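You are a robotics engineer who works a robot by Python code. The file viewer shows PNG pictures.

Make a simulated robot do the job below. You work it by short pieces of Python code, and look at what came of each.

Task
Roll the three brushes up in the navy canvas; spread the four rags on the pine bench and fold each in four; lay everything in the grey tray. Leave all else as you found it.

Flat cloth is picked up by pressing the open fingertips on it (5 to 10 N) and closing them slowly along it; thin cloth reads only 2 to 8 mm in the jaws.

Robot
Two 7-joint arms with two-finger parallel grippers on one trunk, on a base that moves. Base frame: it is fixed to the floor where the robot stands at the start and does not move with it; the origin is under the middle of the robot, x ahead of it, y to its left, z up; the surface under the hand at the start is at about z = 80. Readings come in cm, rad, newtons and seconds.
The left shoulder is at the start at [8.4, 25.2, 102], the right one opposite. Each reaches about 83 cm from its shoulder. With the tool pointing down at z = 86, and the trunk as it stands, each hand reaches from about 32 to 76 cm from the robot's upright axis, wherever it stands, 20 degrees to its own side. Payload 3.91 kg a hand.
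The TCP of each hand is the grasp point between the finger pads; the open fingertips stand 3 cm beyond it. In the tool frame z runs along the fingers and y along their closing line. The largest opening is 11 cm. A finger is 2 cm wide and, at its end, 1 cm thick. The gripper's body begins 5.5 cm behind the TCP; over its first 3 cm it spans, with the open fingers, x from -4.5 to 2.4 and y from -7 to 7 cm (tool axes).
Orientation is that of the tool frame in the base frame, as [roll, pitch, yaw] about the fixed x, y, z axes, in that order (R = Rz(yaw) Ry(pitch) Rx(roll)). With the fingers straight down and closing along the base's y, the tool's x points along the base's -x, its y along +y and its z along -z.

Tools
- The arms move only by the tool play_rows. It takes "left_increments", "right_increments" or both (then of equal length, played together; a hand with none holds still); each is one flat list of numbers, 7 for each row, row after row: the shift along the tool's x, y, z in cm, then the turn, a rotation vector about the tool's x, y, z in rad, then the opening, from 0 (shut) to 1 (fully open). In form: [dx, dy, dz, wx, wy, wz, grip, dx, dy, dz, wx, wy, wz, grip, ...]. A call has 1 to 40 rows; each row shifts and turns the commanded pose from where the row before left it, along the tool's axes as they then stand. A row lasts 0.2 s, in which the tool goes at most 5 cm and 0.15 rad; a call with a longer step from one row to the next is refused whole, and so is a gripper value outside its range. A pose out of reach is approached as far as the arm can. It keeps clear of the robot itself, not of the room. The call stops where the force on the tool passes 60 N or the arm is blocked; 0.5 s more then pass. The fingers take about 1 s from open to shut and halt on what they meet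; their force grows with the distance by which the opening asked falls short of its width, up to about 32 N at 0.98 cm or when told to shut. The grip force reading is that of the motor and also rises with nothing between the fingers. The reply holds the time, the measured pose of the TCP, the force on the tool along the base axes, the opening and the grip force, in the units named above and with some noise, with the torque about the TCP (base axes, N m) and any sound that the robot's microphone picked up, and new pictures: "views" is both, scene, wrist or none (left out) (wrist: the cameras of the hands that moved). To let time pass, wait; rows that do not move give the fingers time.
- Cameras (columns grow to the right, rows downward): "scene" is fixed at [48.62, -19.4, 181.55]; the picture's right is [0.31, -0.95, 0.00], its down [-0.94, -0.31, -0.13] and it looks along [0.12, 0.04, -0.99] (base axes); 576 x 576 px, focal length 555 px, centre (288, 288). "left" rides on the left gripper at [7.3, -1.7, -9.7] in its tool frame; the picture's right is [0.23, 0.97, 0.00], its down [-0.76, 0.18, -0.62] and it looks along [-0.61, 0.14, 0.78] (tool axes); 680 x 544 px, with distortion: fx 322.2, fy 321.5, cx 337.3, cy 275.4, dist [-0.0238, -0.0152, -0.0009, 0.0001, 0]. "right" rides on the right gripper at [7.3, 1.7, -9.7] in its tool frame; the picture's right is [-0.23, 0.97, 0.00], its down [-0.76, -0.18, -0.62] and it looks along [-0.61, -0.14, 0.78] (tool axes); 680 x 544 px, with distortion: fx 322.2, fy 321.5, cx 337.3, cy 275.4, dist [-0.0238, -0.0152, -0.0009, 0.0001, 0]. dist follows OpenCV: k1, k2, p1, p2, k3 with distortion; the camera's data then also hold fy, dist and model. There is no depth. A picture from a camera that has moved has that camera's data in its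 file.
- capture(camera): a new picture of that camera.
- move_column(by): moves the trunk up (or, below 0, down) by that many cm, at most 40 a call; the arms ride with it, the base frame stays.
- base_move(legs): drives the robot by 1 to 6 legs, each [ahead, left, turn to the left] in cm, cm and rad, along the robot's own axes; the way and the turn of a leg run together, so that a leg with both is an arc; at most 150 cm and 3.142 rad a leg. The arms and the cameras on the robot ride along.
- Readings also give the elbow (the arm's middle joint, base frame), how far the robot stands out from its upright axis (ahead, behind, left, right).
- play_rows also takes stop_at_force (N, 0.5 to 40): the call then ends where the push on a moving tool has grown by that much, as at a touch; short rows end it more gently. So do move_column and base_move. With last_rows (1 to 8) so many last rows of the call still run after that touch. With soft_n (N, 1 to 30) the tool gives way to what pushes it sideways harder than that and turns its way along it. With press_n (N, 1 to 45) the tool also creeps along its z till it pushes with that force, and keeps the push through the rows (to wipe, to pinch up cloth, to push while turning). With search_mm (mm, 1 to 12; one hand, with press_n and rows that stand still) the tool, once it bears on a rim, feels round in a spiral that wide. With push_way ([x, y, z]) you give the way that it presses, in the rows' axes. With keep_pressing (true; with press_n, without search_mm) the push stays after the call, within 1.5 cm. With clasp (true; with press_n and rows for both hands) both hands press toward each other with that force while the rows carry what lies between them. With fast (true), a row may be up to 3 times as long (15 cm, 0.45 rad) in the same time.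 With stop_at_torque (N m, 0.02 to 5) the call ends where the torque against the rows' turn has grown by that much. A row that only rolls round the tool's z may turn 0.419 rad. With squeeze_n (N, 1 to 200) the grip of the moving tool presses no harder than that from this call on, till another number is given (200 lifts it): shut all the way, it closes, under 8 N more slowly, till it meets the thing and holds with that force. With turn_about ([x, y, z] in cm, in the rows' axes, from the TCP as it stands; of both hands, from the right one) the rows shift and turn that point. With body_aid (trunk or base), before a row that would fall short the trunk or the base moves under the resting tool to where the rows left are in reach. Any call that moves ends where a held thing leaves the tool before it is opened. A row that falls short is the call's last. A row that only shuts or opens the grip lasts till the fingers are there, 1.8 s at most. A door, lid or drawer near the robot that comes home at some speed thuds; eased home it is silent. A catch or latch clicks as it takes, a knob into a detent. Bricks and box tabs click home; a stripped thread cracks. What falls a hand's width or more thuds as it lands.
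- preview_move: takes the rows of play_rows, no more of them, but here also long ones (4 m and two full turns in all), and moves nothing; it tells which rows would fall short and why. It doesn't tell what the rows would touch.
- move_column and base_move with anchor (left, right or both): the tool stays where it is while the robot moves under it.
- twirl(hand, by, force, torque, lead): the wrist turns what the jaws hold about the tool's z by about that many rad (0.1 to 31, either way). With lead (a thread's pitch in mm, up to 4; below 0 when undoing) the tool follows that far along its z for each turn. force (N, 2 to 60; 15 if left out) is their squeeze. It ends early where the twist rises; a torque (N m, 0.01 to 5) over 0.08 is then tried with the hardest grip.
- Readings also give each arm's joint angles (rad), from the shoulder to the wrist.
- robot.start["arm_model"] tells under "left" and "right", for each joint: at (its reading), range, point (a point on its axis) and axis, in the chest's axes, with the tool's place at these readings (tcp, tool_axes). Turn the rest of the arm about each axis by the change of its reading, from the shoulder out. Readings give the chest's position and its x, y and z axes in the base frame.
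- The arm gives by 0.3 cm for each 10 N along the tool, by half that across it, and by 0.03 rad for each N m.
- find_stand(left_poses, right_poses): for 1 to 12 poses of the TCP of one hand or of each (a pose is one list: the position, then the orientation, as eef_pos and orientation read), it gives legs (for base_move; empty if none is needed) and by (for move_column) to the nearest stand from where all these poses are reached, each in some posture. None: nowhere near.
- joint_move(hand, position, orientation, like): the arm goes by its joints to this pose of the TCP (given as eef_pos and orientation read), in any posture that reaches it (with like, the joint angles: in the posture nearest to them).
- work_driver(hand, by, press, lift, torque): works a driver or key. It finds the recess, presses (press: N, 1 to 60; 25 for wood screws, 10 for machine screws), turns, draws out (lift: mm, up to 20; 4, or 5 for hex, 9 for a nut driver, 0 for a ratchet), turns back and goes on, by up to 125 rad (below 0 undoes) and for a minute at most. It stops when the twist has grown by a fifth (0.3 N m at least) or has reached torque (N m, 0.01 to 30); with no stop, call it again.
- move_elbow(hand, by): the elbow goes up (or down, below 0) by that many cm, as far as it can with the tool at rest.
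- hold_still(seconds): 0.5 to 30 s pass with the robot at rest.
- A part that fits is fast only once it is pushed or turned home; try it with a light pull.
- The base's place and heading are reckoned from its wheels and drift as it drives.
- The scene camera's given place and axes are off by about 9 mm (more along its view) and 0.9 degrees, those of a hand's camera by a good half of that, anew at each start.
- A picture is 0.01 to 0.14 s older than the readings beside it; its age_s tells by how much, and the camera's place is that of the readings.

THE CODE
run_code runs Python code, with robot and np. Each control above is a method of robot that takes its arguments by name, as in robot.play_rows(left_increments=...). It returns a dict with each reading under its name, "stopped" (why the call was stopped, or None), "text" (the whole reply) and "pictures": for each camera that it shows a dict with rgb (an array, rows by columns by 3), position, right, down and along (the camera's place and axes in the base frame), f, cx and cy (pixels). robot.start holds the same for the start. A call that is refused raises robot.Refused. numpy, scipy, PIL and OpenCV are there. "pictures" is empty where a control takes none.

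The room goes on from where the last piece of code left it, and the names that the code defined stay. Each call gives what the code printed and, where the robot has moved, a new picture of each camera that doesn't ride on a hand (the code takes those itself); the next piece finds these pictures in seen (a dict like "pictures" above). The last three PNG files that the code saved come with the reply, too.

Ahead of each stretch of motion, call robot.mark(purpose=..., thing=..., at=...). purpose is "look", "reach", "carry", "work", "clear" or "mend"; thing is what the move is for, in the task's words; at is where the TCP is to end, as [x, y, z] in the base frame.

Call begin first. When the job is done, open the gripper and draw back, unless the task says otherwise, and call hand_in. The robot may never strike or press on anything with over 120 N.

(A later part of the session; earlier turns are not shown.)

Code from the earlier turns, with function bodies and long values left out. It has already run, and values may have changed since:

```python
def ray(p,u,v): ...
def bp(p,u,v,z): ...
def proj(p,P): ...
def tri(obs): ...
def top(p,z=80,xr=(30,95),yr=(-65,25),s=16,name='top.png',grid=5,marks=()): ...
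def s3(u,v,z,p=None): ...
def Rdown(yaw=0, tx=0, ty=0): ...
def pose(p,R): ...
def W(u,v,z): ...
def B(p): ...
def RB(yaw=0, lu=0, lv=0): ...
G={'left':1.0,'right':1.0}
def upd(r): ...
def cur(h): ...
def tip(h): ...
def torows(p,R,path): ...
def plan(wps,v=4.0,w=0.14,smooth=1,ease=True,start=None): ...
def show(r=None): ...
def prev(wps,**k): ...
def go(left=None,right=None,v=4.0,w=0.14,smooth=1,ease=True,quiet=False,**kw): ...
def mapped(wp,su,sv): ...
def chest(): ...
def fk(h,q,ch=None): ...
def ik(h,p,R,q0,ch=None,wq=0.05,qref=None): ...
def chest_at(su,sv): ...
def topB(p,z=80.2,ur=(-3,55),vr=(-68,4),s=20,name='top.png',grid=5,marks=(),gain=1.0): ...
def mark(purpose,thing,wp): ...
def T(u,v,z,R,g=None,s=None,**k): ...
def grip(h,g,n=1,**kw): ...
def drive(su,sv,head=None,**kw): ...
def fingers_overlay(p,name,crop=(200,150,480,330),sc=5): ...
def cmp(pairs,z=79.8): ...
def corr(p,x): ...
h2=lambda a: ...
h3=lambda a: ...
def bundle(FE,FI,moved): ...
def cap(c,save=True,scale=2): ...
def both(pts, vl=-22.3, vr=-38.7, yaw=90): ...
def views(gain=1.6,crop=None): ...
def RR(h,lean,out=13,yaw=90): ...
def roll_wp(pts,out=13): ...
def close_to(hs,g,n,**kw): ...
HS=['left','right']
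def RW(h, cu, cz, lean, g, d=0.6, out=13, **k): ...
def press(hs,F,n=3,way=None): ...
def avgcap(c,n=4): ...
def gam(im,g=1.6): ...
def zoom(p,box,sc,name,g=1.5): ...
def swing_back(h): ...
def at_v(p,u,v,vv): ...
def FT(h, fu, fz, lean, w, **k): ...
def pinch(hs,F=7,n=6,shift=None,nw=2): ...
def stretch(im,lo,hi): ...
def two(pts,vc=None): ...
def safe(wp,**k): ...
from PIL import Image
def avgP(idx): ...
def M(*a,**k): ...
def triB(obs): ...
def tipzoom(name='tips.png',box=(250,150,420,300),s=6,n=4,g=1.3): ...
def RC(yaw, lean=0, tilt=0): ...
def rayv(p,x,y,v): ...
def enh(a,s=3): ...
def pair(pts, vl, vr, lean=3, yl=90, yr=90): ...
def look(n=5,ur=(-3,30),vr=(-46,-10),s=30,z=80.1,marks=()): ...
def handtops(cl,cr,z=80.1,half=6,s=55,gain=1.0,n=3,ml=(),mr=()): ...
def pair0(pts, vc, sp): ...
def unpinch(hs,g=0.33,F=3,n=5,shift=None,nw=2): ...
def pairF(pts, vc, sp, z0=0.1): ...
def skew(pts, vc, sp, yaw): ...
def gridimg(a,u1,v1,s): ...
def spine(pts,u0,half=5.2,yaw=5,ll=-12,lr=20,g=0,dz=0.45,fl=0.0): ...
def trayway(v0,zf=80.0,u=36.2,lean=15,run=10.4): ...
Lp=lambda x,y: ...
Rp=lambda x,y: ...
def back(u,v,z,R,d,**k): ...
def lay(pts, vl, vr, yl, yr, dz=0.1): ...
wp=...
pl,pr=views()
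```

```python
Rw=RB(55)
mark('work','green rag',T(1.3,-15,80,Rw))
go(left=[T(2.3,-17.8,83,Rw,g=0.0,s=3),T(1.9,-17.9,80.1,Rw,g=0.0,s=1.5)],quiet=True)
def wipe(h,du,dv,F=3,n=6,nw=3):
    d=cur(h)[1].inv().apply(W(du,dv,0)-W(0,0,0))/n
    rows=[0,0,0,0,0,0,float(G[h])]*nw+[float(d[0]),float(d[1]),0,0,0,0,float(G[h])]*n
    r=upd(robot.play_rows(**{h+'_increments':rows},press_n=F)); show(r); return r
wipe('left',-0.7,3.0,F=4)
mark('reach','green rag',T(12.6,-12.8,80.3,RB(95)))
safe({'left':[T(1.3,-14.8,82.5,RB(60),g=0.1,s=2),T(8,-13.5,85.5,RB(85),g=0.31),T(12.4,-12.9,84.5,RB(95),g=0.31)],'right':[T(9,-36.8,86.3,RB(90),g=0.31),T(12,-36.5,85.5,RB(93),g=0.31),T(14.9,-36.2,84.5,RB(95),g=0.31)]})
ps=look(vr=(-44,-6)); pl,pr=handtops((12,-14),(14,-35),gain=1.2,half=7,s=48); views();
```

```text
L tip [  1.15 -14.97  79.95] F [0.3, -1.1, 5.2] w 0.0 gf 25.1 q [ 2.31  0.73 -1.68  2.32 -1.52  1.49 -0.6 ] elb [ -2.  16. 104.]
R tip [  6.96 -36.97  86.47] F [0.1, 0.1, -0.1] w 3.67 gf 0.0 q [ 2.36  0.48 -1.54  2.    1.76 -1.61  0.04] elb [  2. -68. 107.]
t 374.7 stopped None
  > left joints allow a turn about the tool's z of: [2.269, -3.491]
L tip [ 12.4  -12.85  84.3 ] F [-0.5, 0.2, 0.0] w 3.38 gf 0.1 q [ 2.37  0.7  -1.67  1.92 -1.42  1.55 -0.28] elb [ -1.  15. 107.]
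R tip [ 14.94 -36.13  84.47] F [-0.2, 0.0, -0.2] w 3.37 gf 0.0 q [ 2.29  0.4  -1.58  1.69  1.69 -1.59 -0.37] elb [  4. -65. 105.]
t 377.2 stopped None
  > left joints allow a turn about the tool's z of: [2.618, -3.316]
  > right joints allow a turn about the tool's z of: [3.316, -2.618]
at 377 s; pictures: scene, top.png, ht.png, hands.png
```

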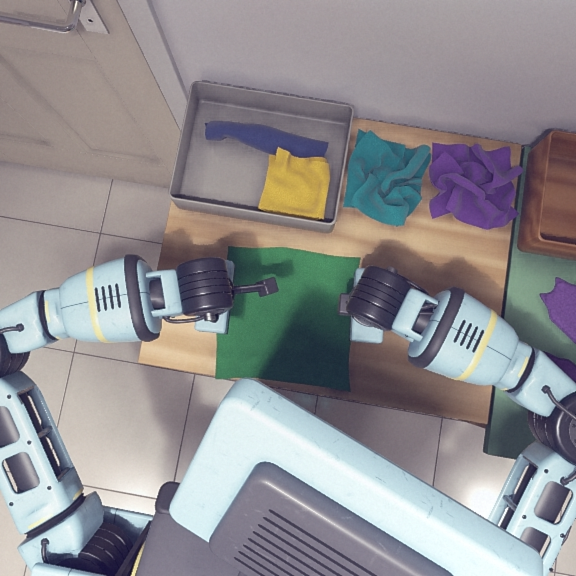

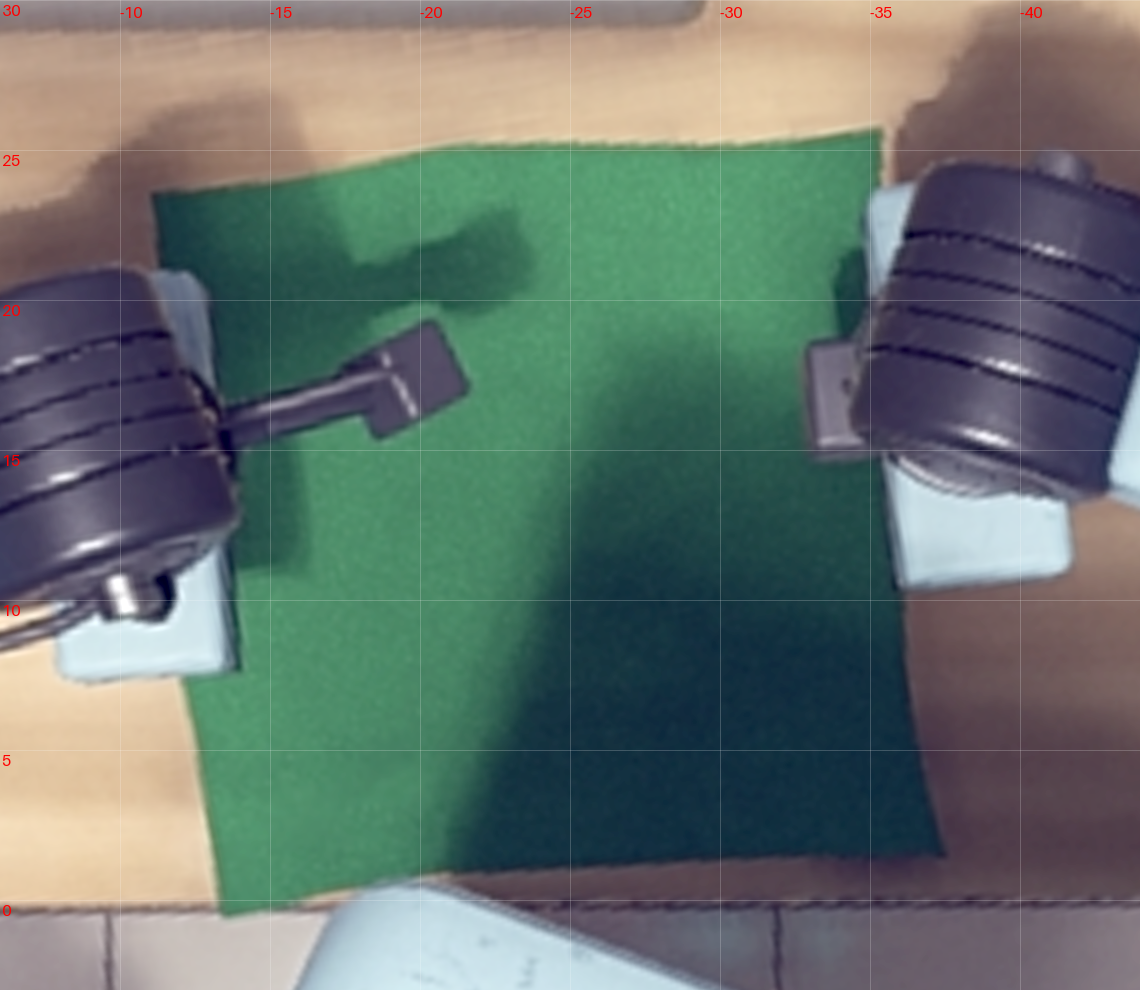

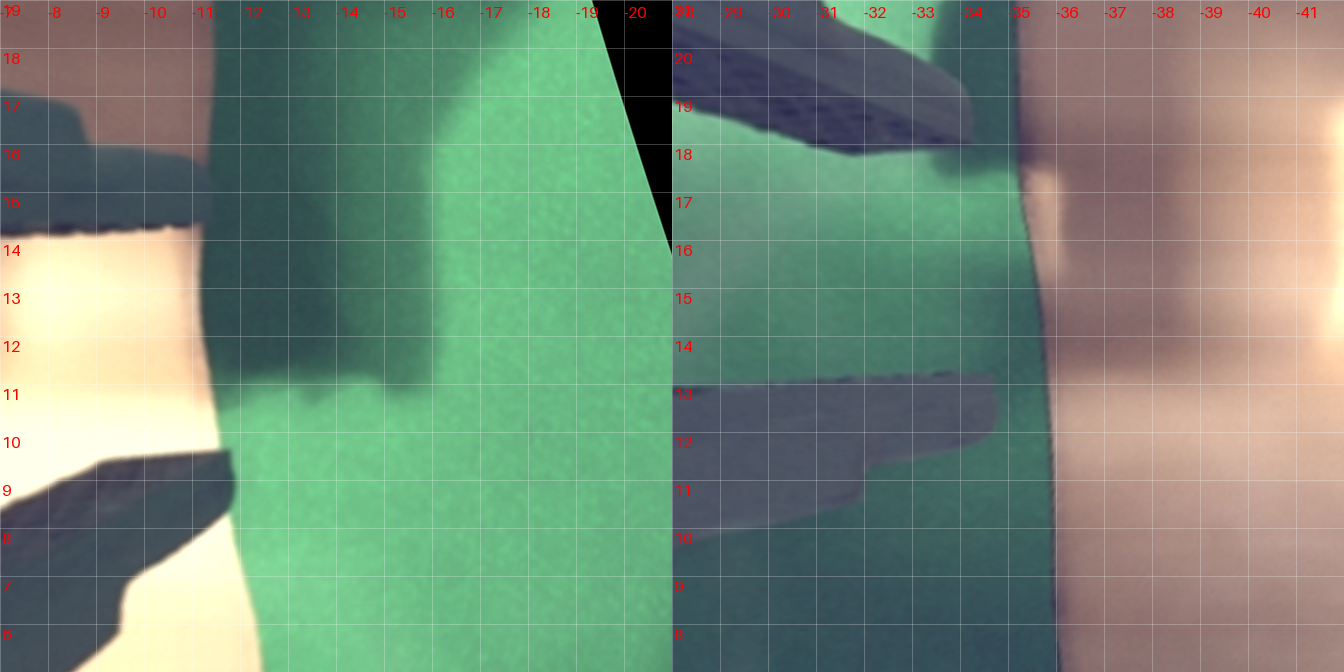

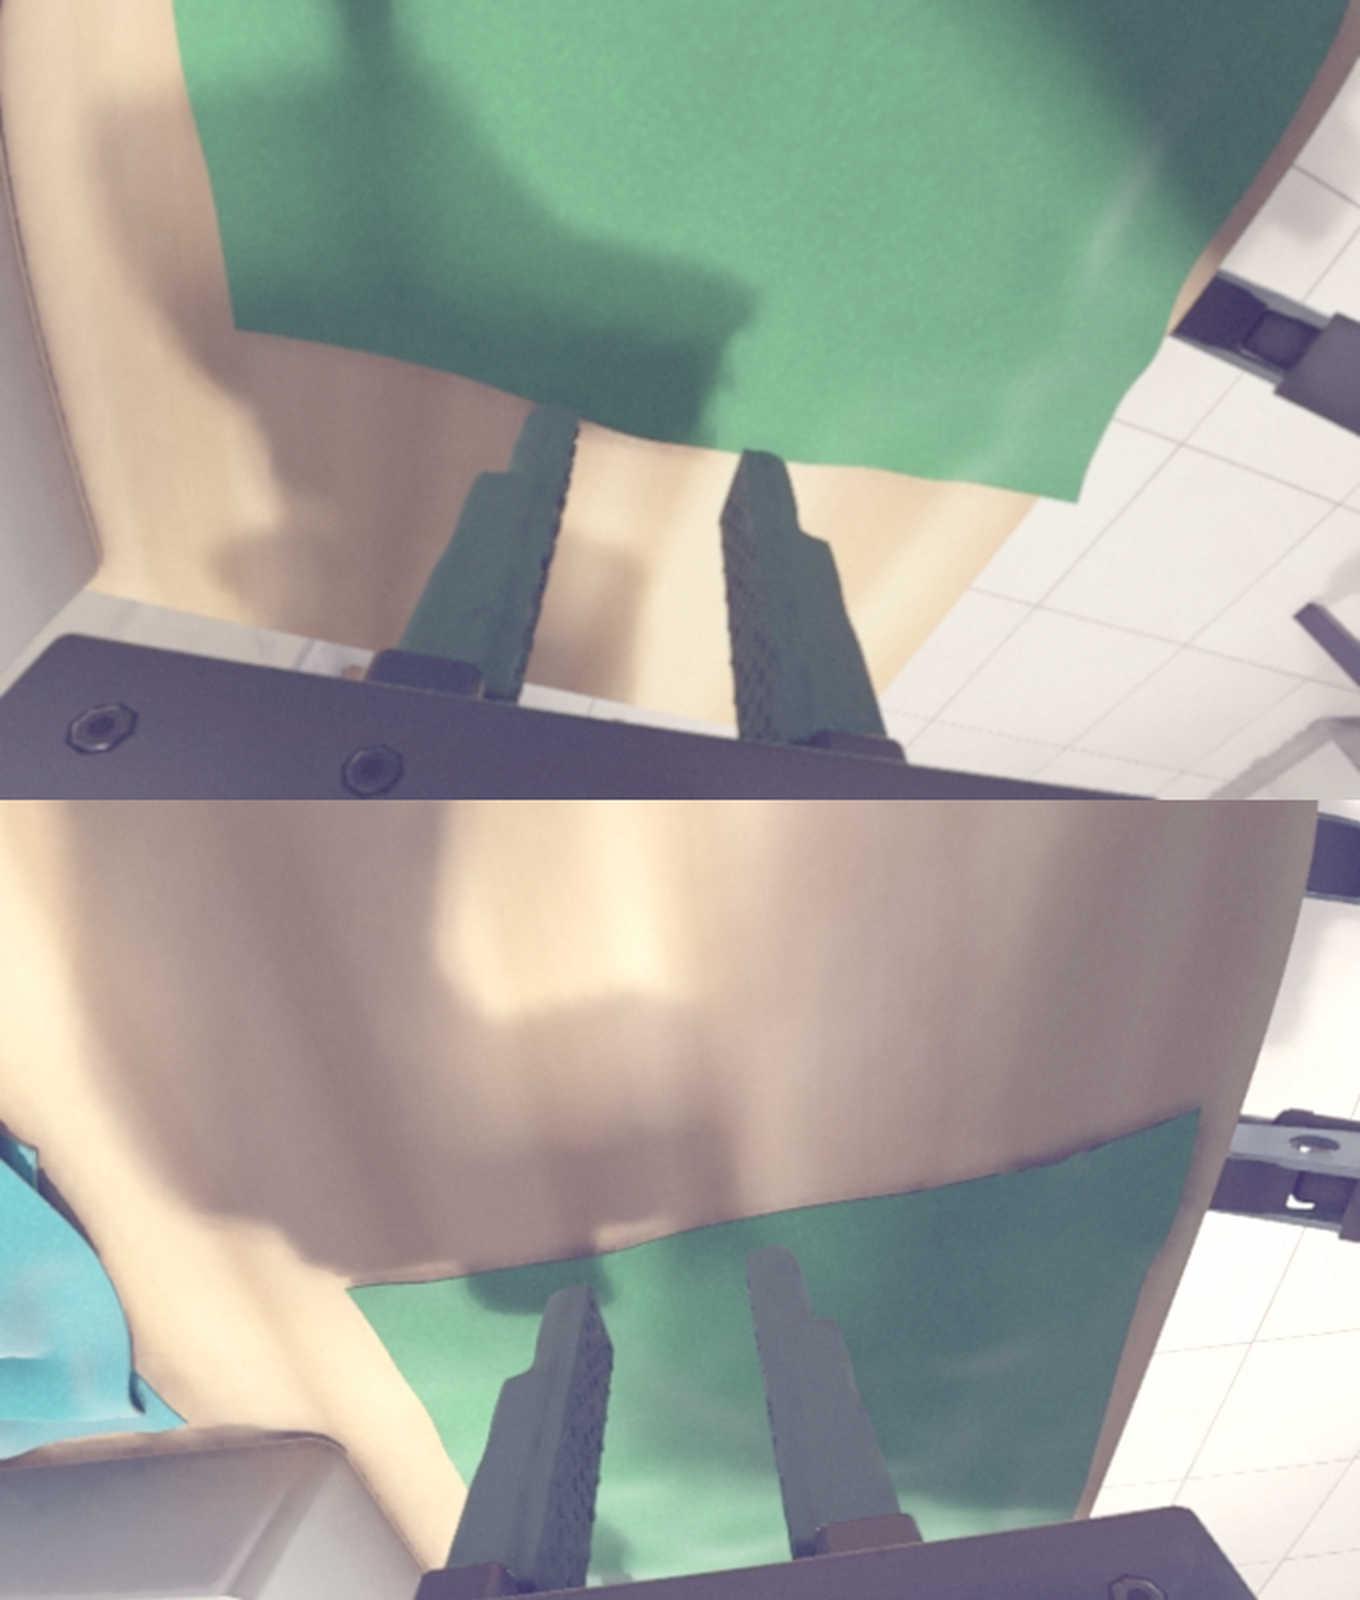

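```python
safe({'left':[T(12.35,-11.55,80.35,RB(97),g=0.31,s=2)],'right':[T(14.4,-35.35,80.35,RB(96),g=0.31,s=2)]},quiet=True)
pinch(HS,F=7,n=7,nw=3,shift={'left':(0.0,-0.3),'right':(0.0,0.3)})
tipzoom(box=(200,130,480,320),s=4)
```

```text
L tip [ 12.35 -11.88  79.85] F [-1.0, 1.9, 8.0] w 0.24 gf 20.3 q [ 2.29  0.73 -1.7   1.94 -1.52  1.49 -0.25] elb [ -2.  16. 104.]
R tip [ 14.32 -35.14  80.03] F [0.6, -1.3, 8.0] w 0.24 gf 21.0 q [ 2.22  0.38 -1.61  1.71  1.6  -1.54 -0.35] elb [  4. -64. 103.]
t 382.6 stopped None
  > left joints allow a turn about the tool's z of: [2.618, -3.142]
  > right joints allow a turn about the tool's z of: [3.316, -2.618]
at 383 s; pictures: scene, tips.png
```

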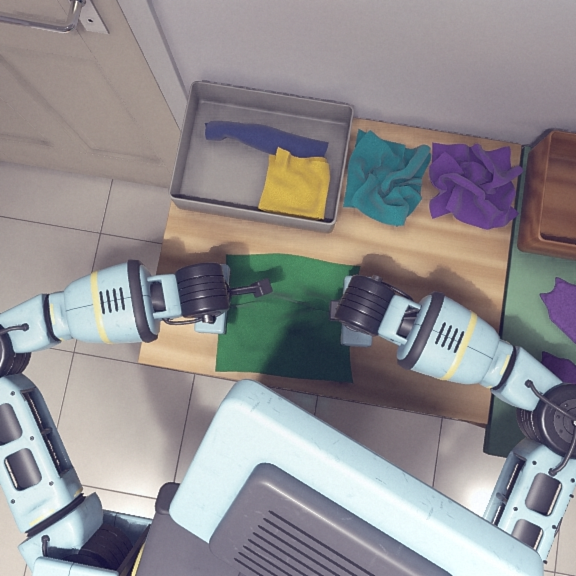

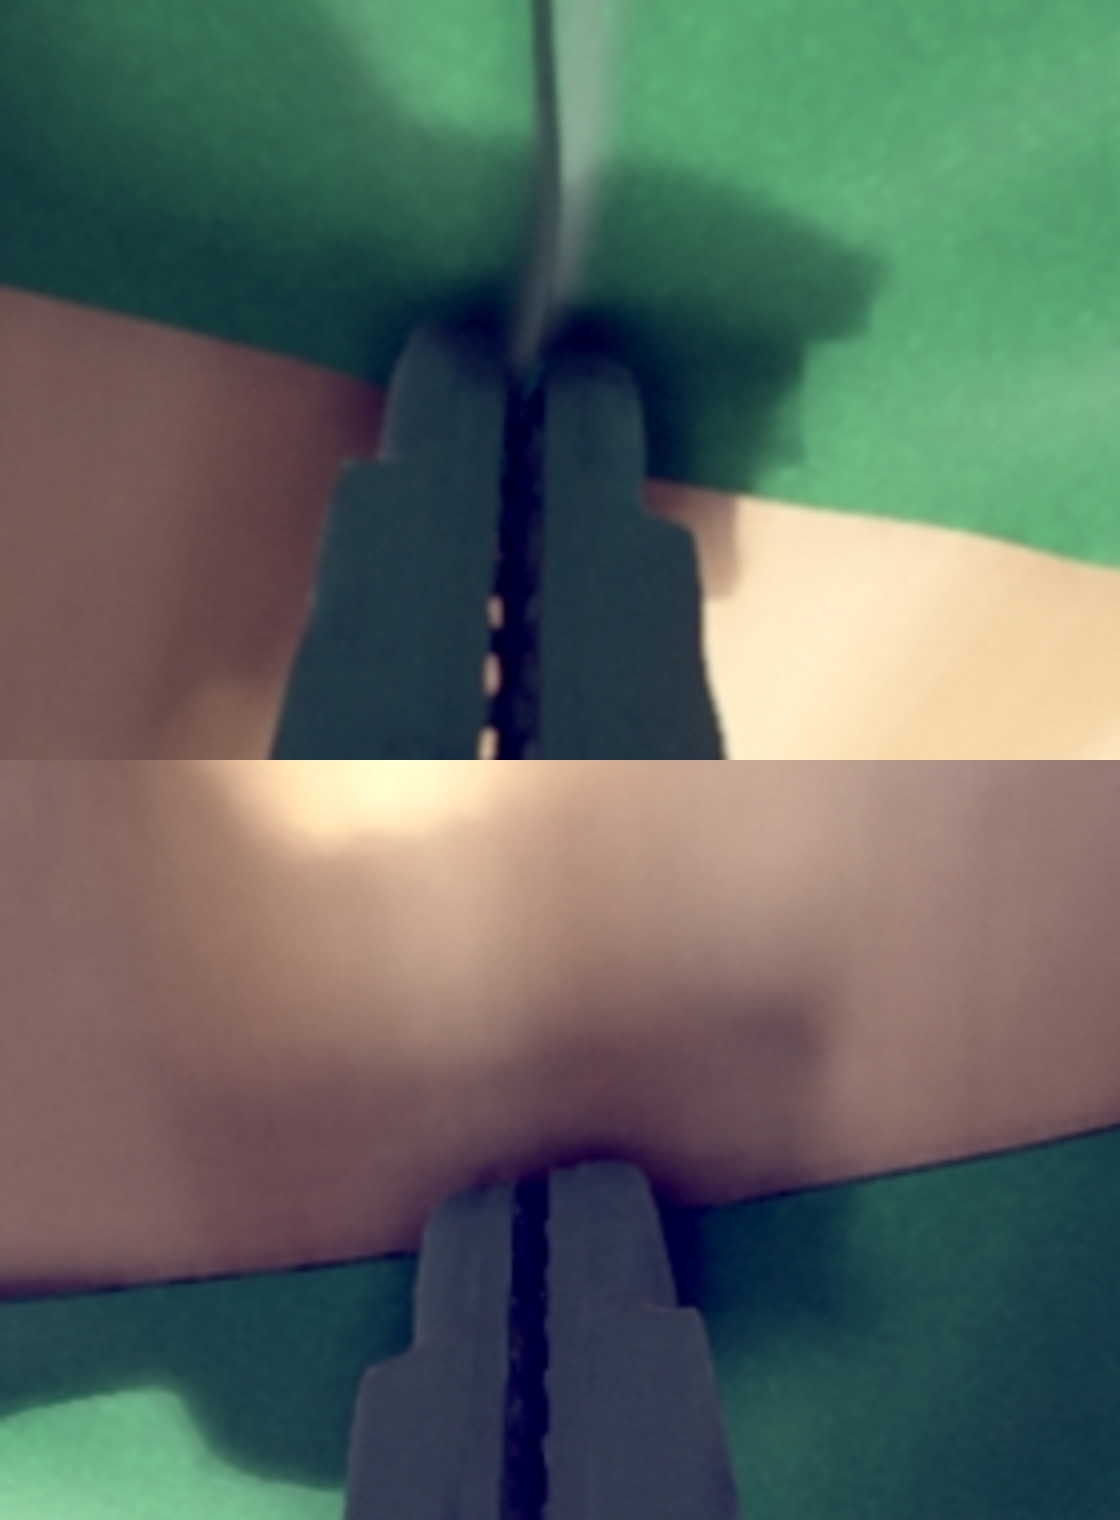

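```python
def sides(pts,sp):
    # pts: (u,v centre,z,speed,yaw offset,wrist lean toward +u,grip)
    L=[];R=[]
    for u,vc,z,s,yw,t,g in pts:
        a=np.radians(yw); du,dv=-np.sin(a)*sp/2,np.cos(a)*sp/2
        L.append(T(u+du,vc+dv,z,RB(90+yw,t,0),g=g,s=s)); R.append(T(u-du,vc-dv,z+0.15,RB(90+yw,t,0),g=g,s=s))
    return {'left':L,'right':R}
wp=sides([(14.5,-24,86,2.5,4,0,0),(19.5,-25.3,93,2.5,1,0,0),(21.8,-26,93.6,1.5,0,-3,0),(20.3,-26,91.3,1.5,0,-8,0),(16,-26,87.8,2,0,-12,0),(11,-26,83.4,2,0,-14,0),(8.8,-26,81.2,1.2,0,-15,0)],23.5)
mark('work','green rag',wp['left'][-1])
safe(wp)
pl,pr=views(); ps=look(vr=(-44,-6))
```

```text
L tip [  8.77 -14.26  80.9 ] F [-0.5, 0.2, -0.3] w 0.24 gf 20.0 q [ 2.32  0.74 -1.71  2.25 -1.77  1.45 -0.04] elb [ -2.  16. 105.]
R tip [  8.81 -37.72  81.02] F [-0.1, 0.1, 0.1] w 0.23 gf 20.7 q [ 2.27  0.52 -1.65  2.16  1.36 -1.52  0.09] elb [  2. -69. 104.]
t 387.6 stopped None
  > left joints allow a turn about the tool's z of: [2.967, -3.142]
  > right joints allow a turn about the tool's z of: [2.967, -3.142]
at 388 s; pictures: scene, hands.png, top.png
```

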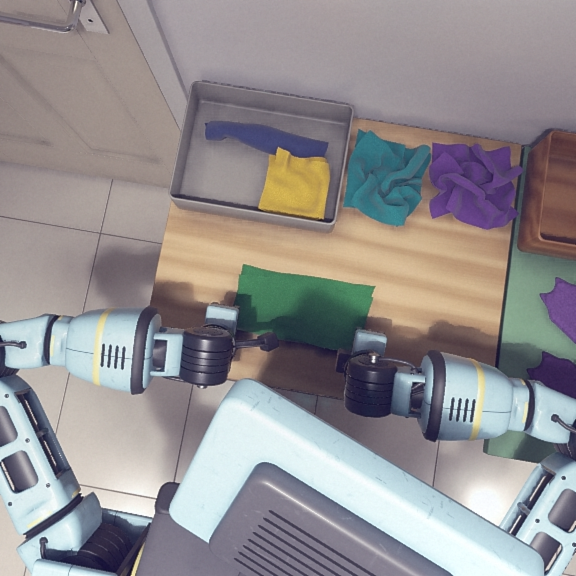

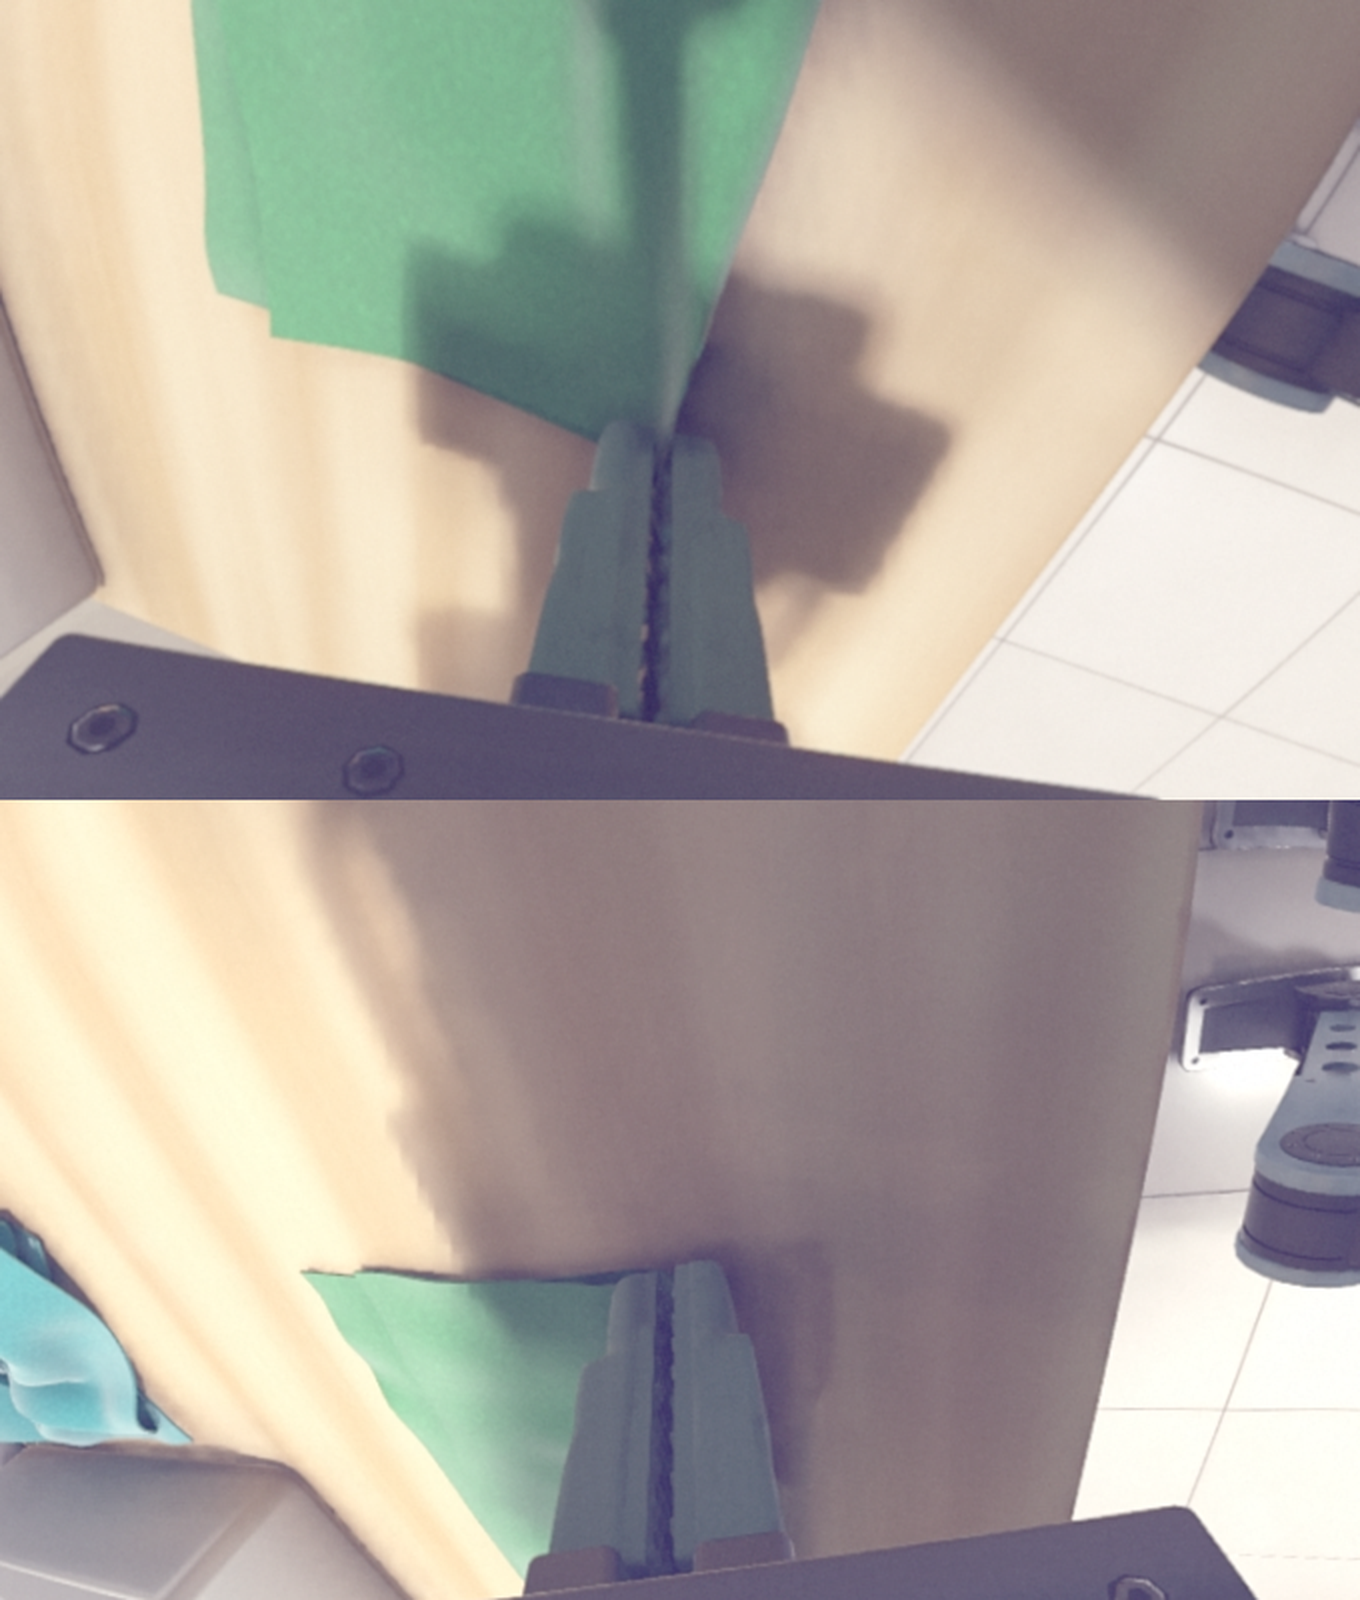

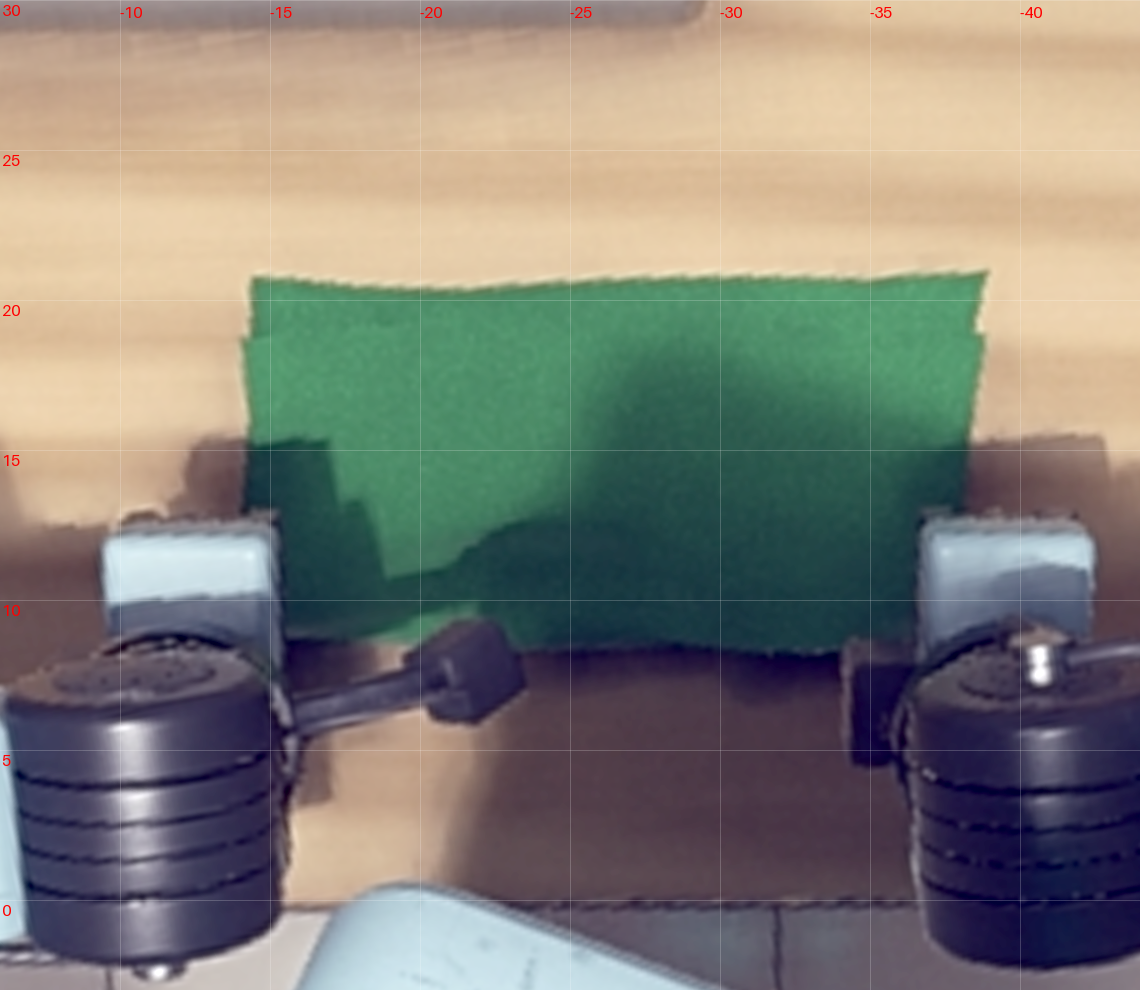

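```python
w=sides([(8.2,-26,81.0,0.5,0,-15,0.2),(7.3,-26,84,2,0,-14,0.25)],23.5)
for h in HS: w[h][0]['n']=3
w['left']+=[T(14,-19,86.5,RB(45,0,0),g=0.33),T(20.3,-26.3,84,RC(0,-12),g=0.33)]
w['right']+=[T(7,-35,86,RB(45,-16,0),g=0.33),T(7.2,-26.4,84,RC(0,20),g=0.33)]
mark('reach','green rag',T(20,-26.3,80.3,RC(0,-12)))
safe(w)
def spinelook(cl,cr,n=6):
    pl=avgcap('left',n); pr=avgcap('right',n)
    a=topB(pl,80.25,(cl[0]-4,cl[0]+3),(cl[1]-14,cl[1]+14),48,None); b=topB(pr,80.3,(cr[0]-3,cr[0]+4),(cr[1]-14,cr[1]+14),48,None)
    Image.fromarray(np.vstack([gridimg(a,cl[0]+3,cl[1]+14,48),gridimg(b,cr[0]+4,cr[1]+14,48)])).save('z.png'); return pl,pr
pl,pr=spinelook((20,-26),(8,-26)); views(); ps=look(vr=(-44,-6))
```

```text
L tip [ 20.27 -26.37  83.9 ] F [-0.7, -0.1, 0.2] w 3.51 gf 0.0 q [ 2.25  0.13 -1.57  1.11 -1.34  1.73 -2.16] elb [  5.  -3. 104.]
R tip [  7.16 -26.36  83.91] F [-0.1, 0.1, 0.1] w 3.67 gf 0.0 q [ 2.27  0.15 -1.56  2.    1.33 -1.65  1.84] elb [  5. -57. 105.]
t 391.8 stopped None
  > left joints allow a turn about the tool's z of: [0.873, -5.411]
  > right joints allow a turn about the tool's z of: [1.222, -4.887]
at 392 s; pictures: scene, z.png, hands.png, top.png
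```

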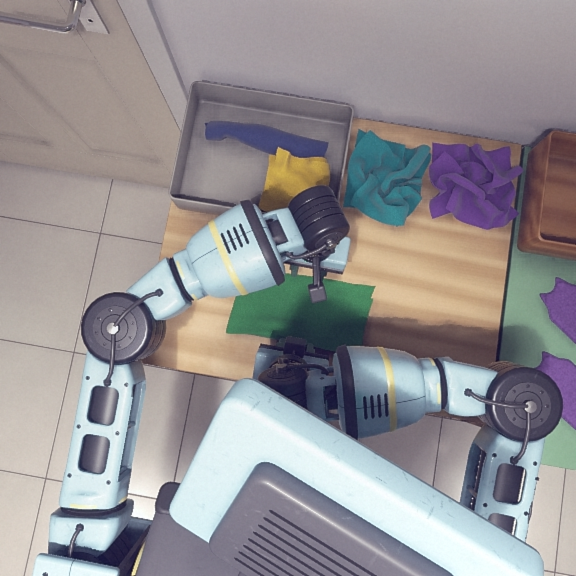

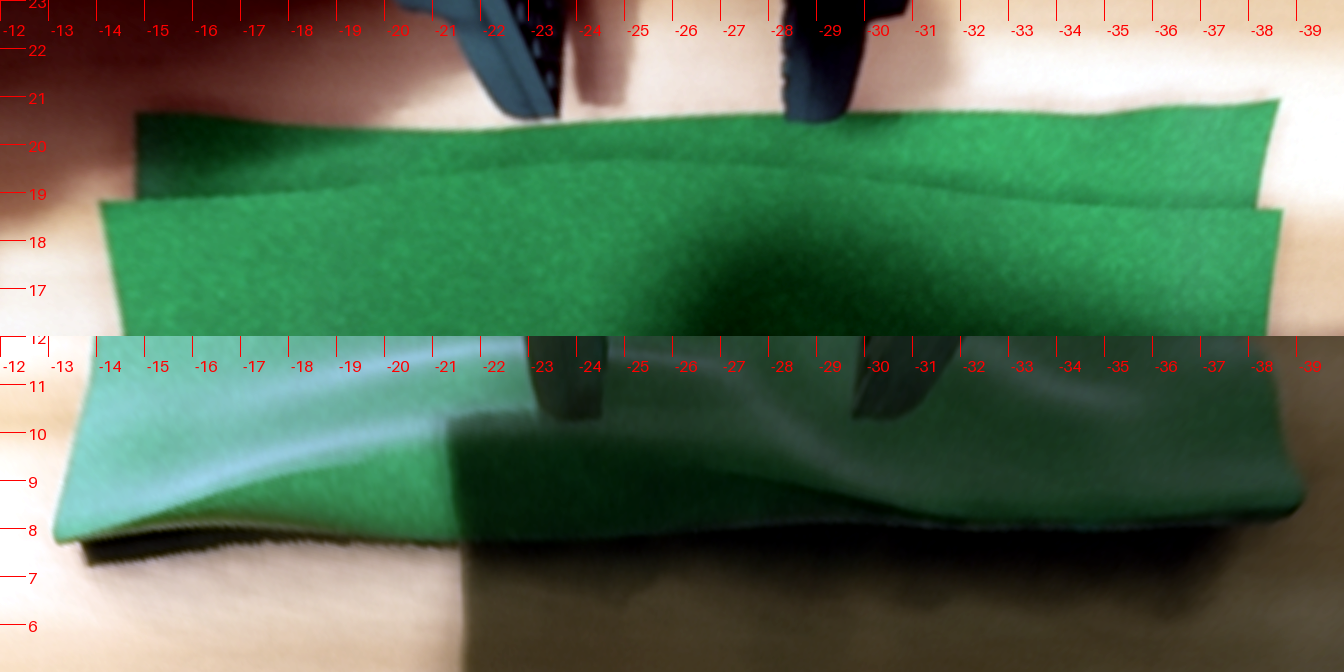

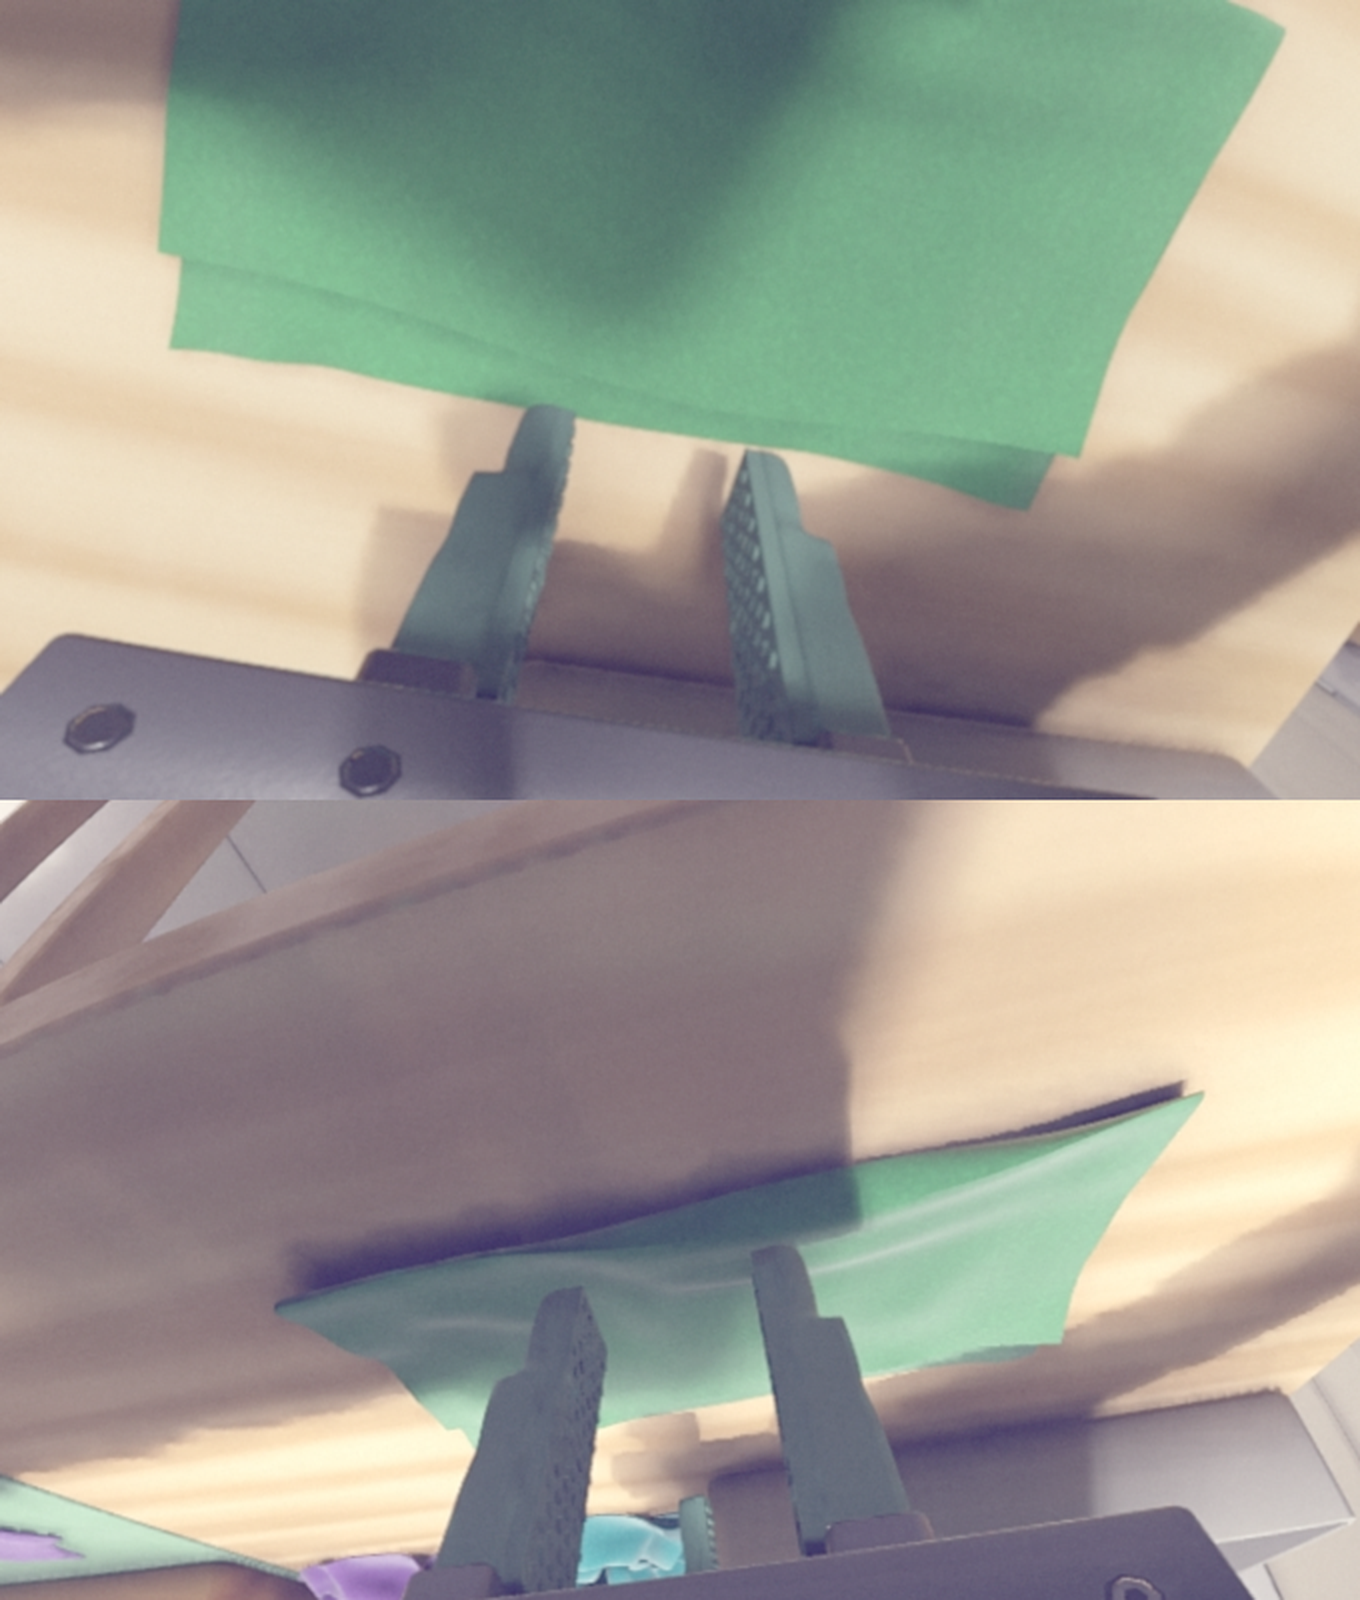

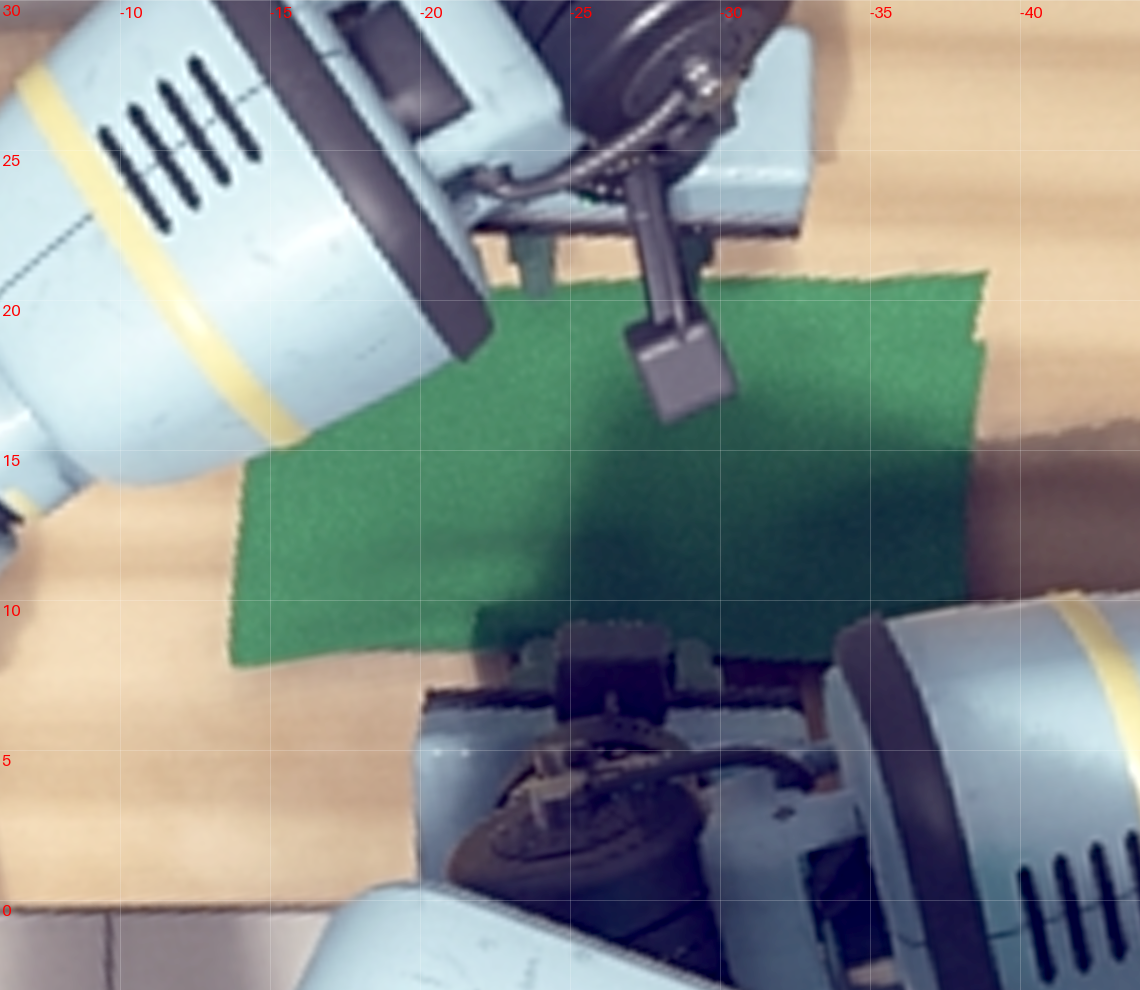

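```python
safe({'left':[T(20.1,-25.9,80.5,RC(0,-12),g=0.33,s=1.5)],'right':[T(8.6,-25.45,80.8,RC(0,20),g=0.33,s=1.5)]},quiet=True)
pinch(HS,F=8,n=7,nw=3,shift={'left':(0.0,-0.3),'right':(0.0,-0.3)})
views();
```

```text
L tip [ 19.82 -26.11  79.88] F [-1.8, 0.8, 8.3] w 0.59 gf 5.3 q [ 2.18  0.16 -1.59  1.15 -1.38  1.67 -2.15] elb [  5.  -2. 102.]
R tip [  8.91 -25.62  80.37] F [-1.2, 1.8, 8.3] w 0.62 gf 4.6 q [ 2.21  0.14 -1.62  1.93  1.24 -1.59  1.79] elb [  5. -56. 102.]
t 401.7 stopped None
  > left joints allow a turn about the tool's z of: [0.873, -5.236]
  > right joints allow a turn about the tool's z of: [1.396, -4.887]
at 402 s; pictures: scene, hands.png
```

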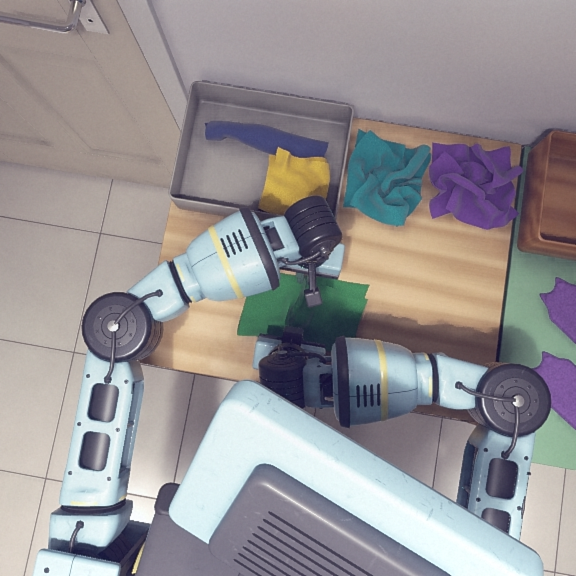

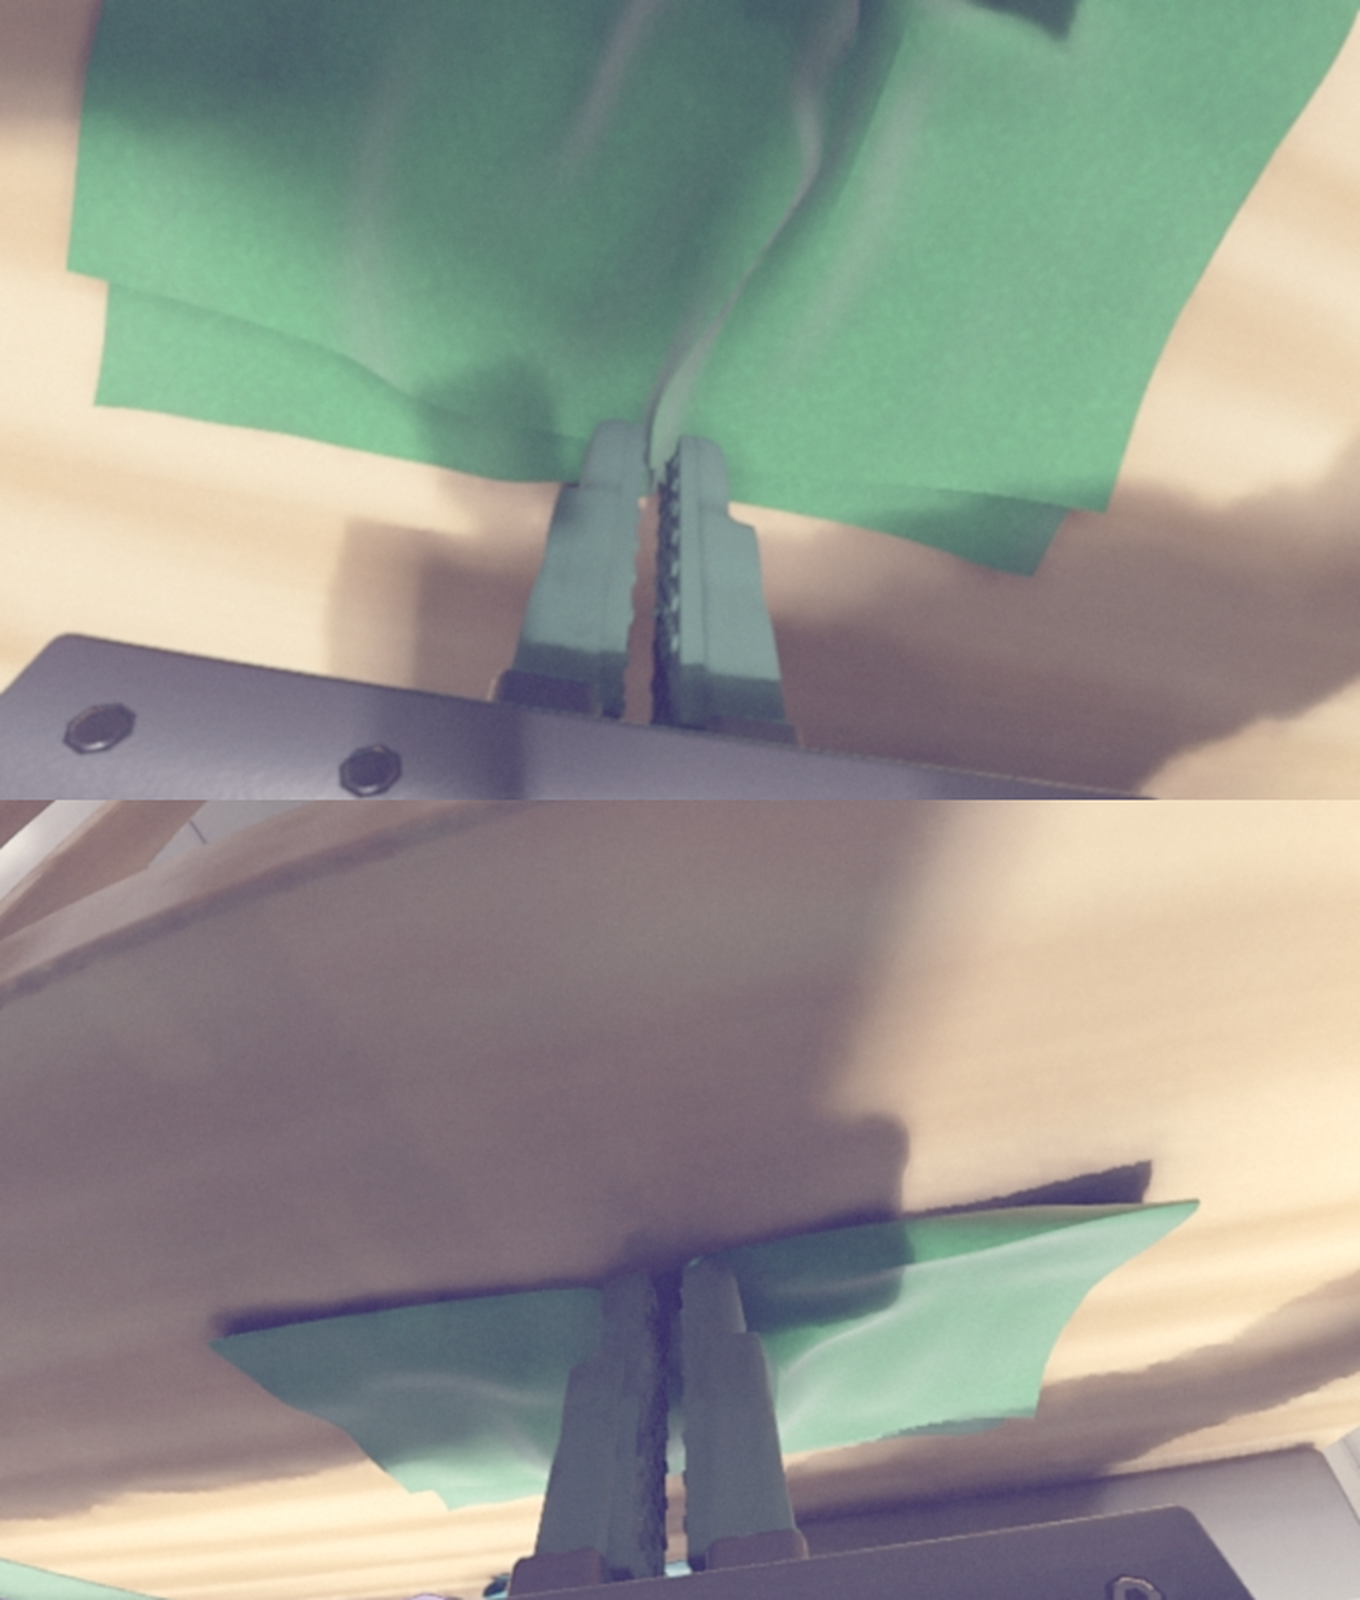

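```python
r=grip(HS,0.0,n=1); show(r)
```

```text
L tip [ 19.82 -26.11  79.88] F [-1.8, 0.9, 8.4] w 0.59 gf 5.7 q [ 2.18  0.16 -1.59  1.15 -1.38  1.67 -2.15] elb [  5.  -2. 102.]
R tip [  8.91 -25.62  80.37] F [-1.1, 1.6, 8.1] w 0.62 gf 5.3 q [ 2.21  0.14 -1.62  1.93  1.24 -1.59  1.79] elb [  5. -56. 102.]
t 402.0 stopped None
  > left joints allow a turn about the tool's z of: [0.873, -5.236]
  > right joints allow a turn about the tool's z of: [1.396, -4.887]
at 402 s; pictures: scene
```

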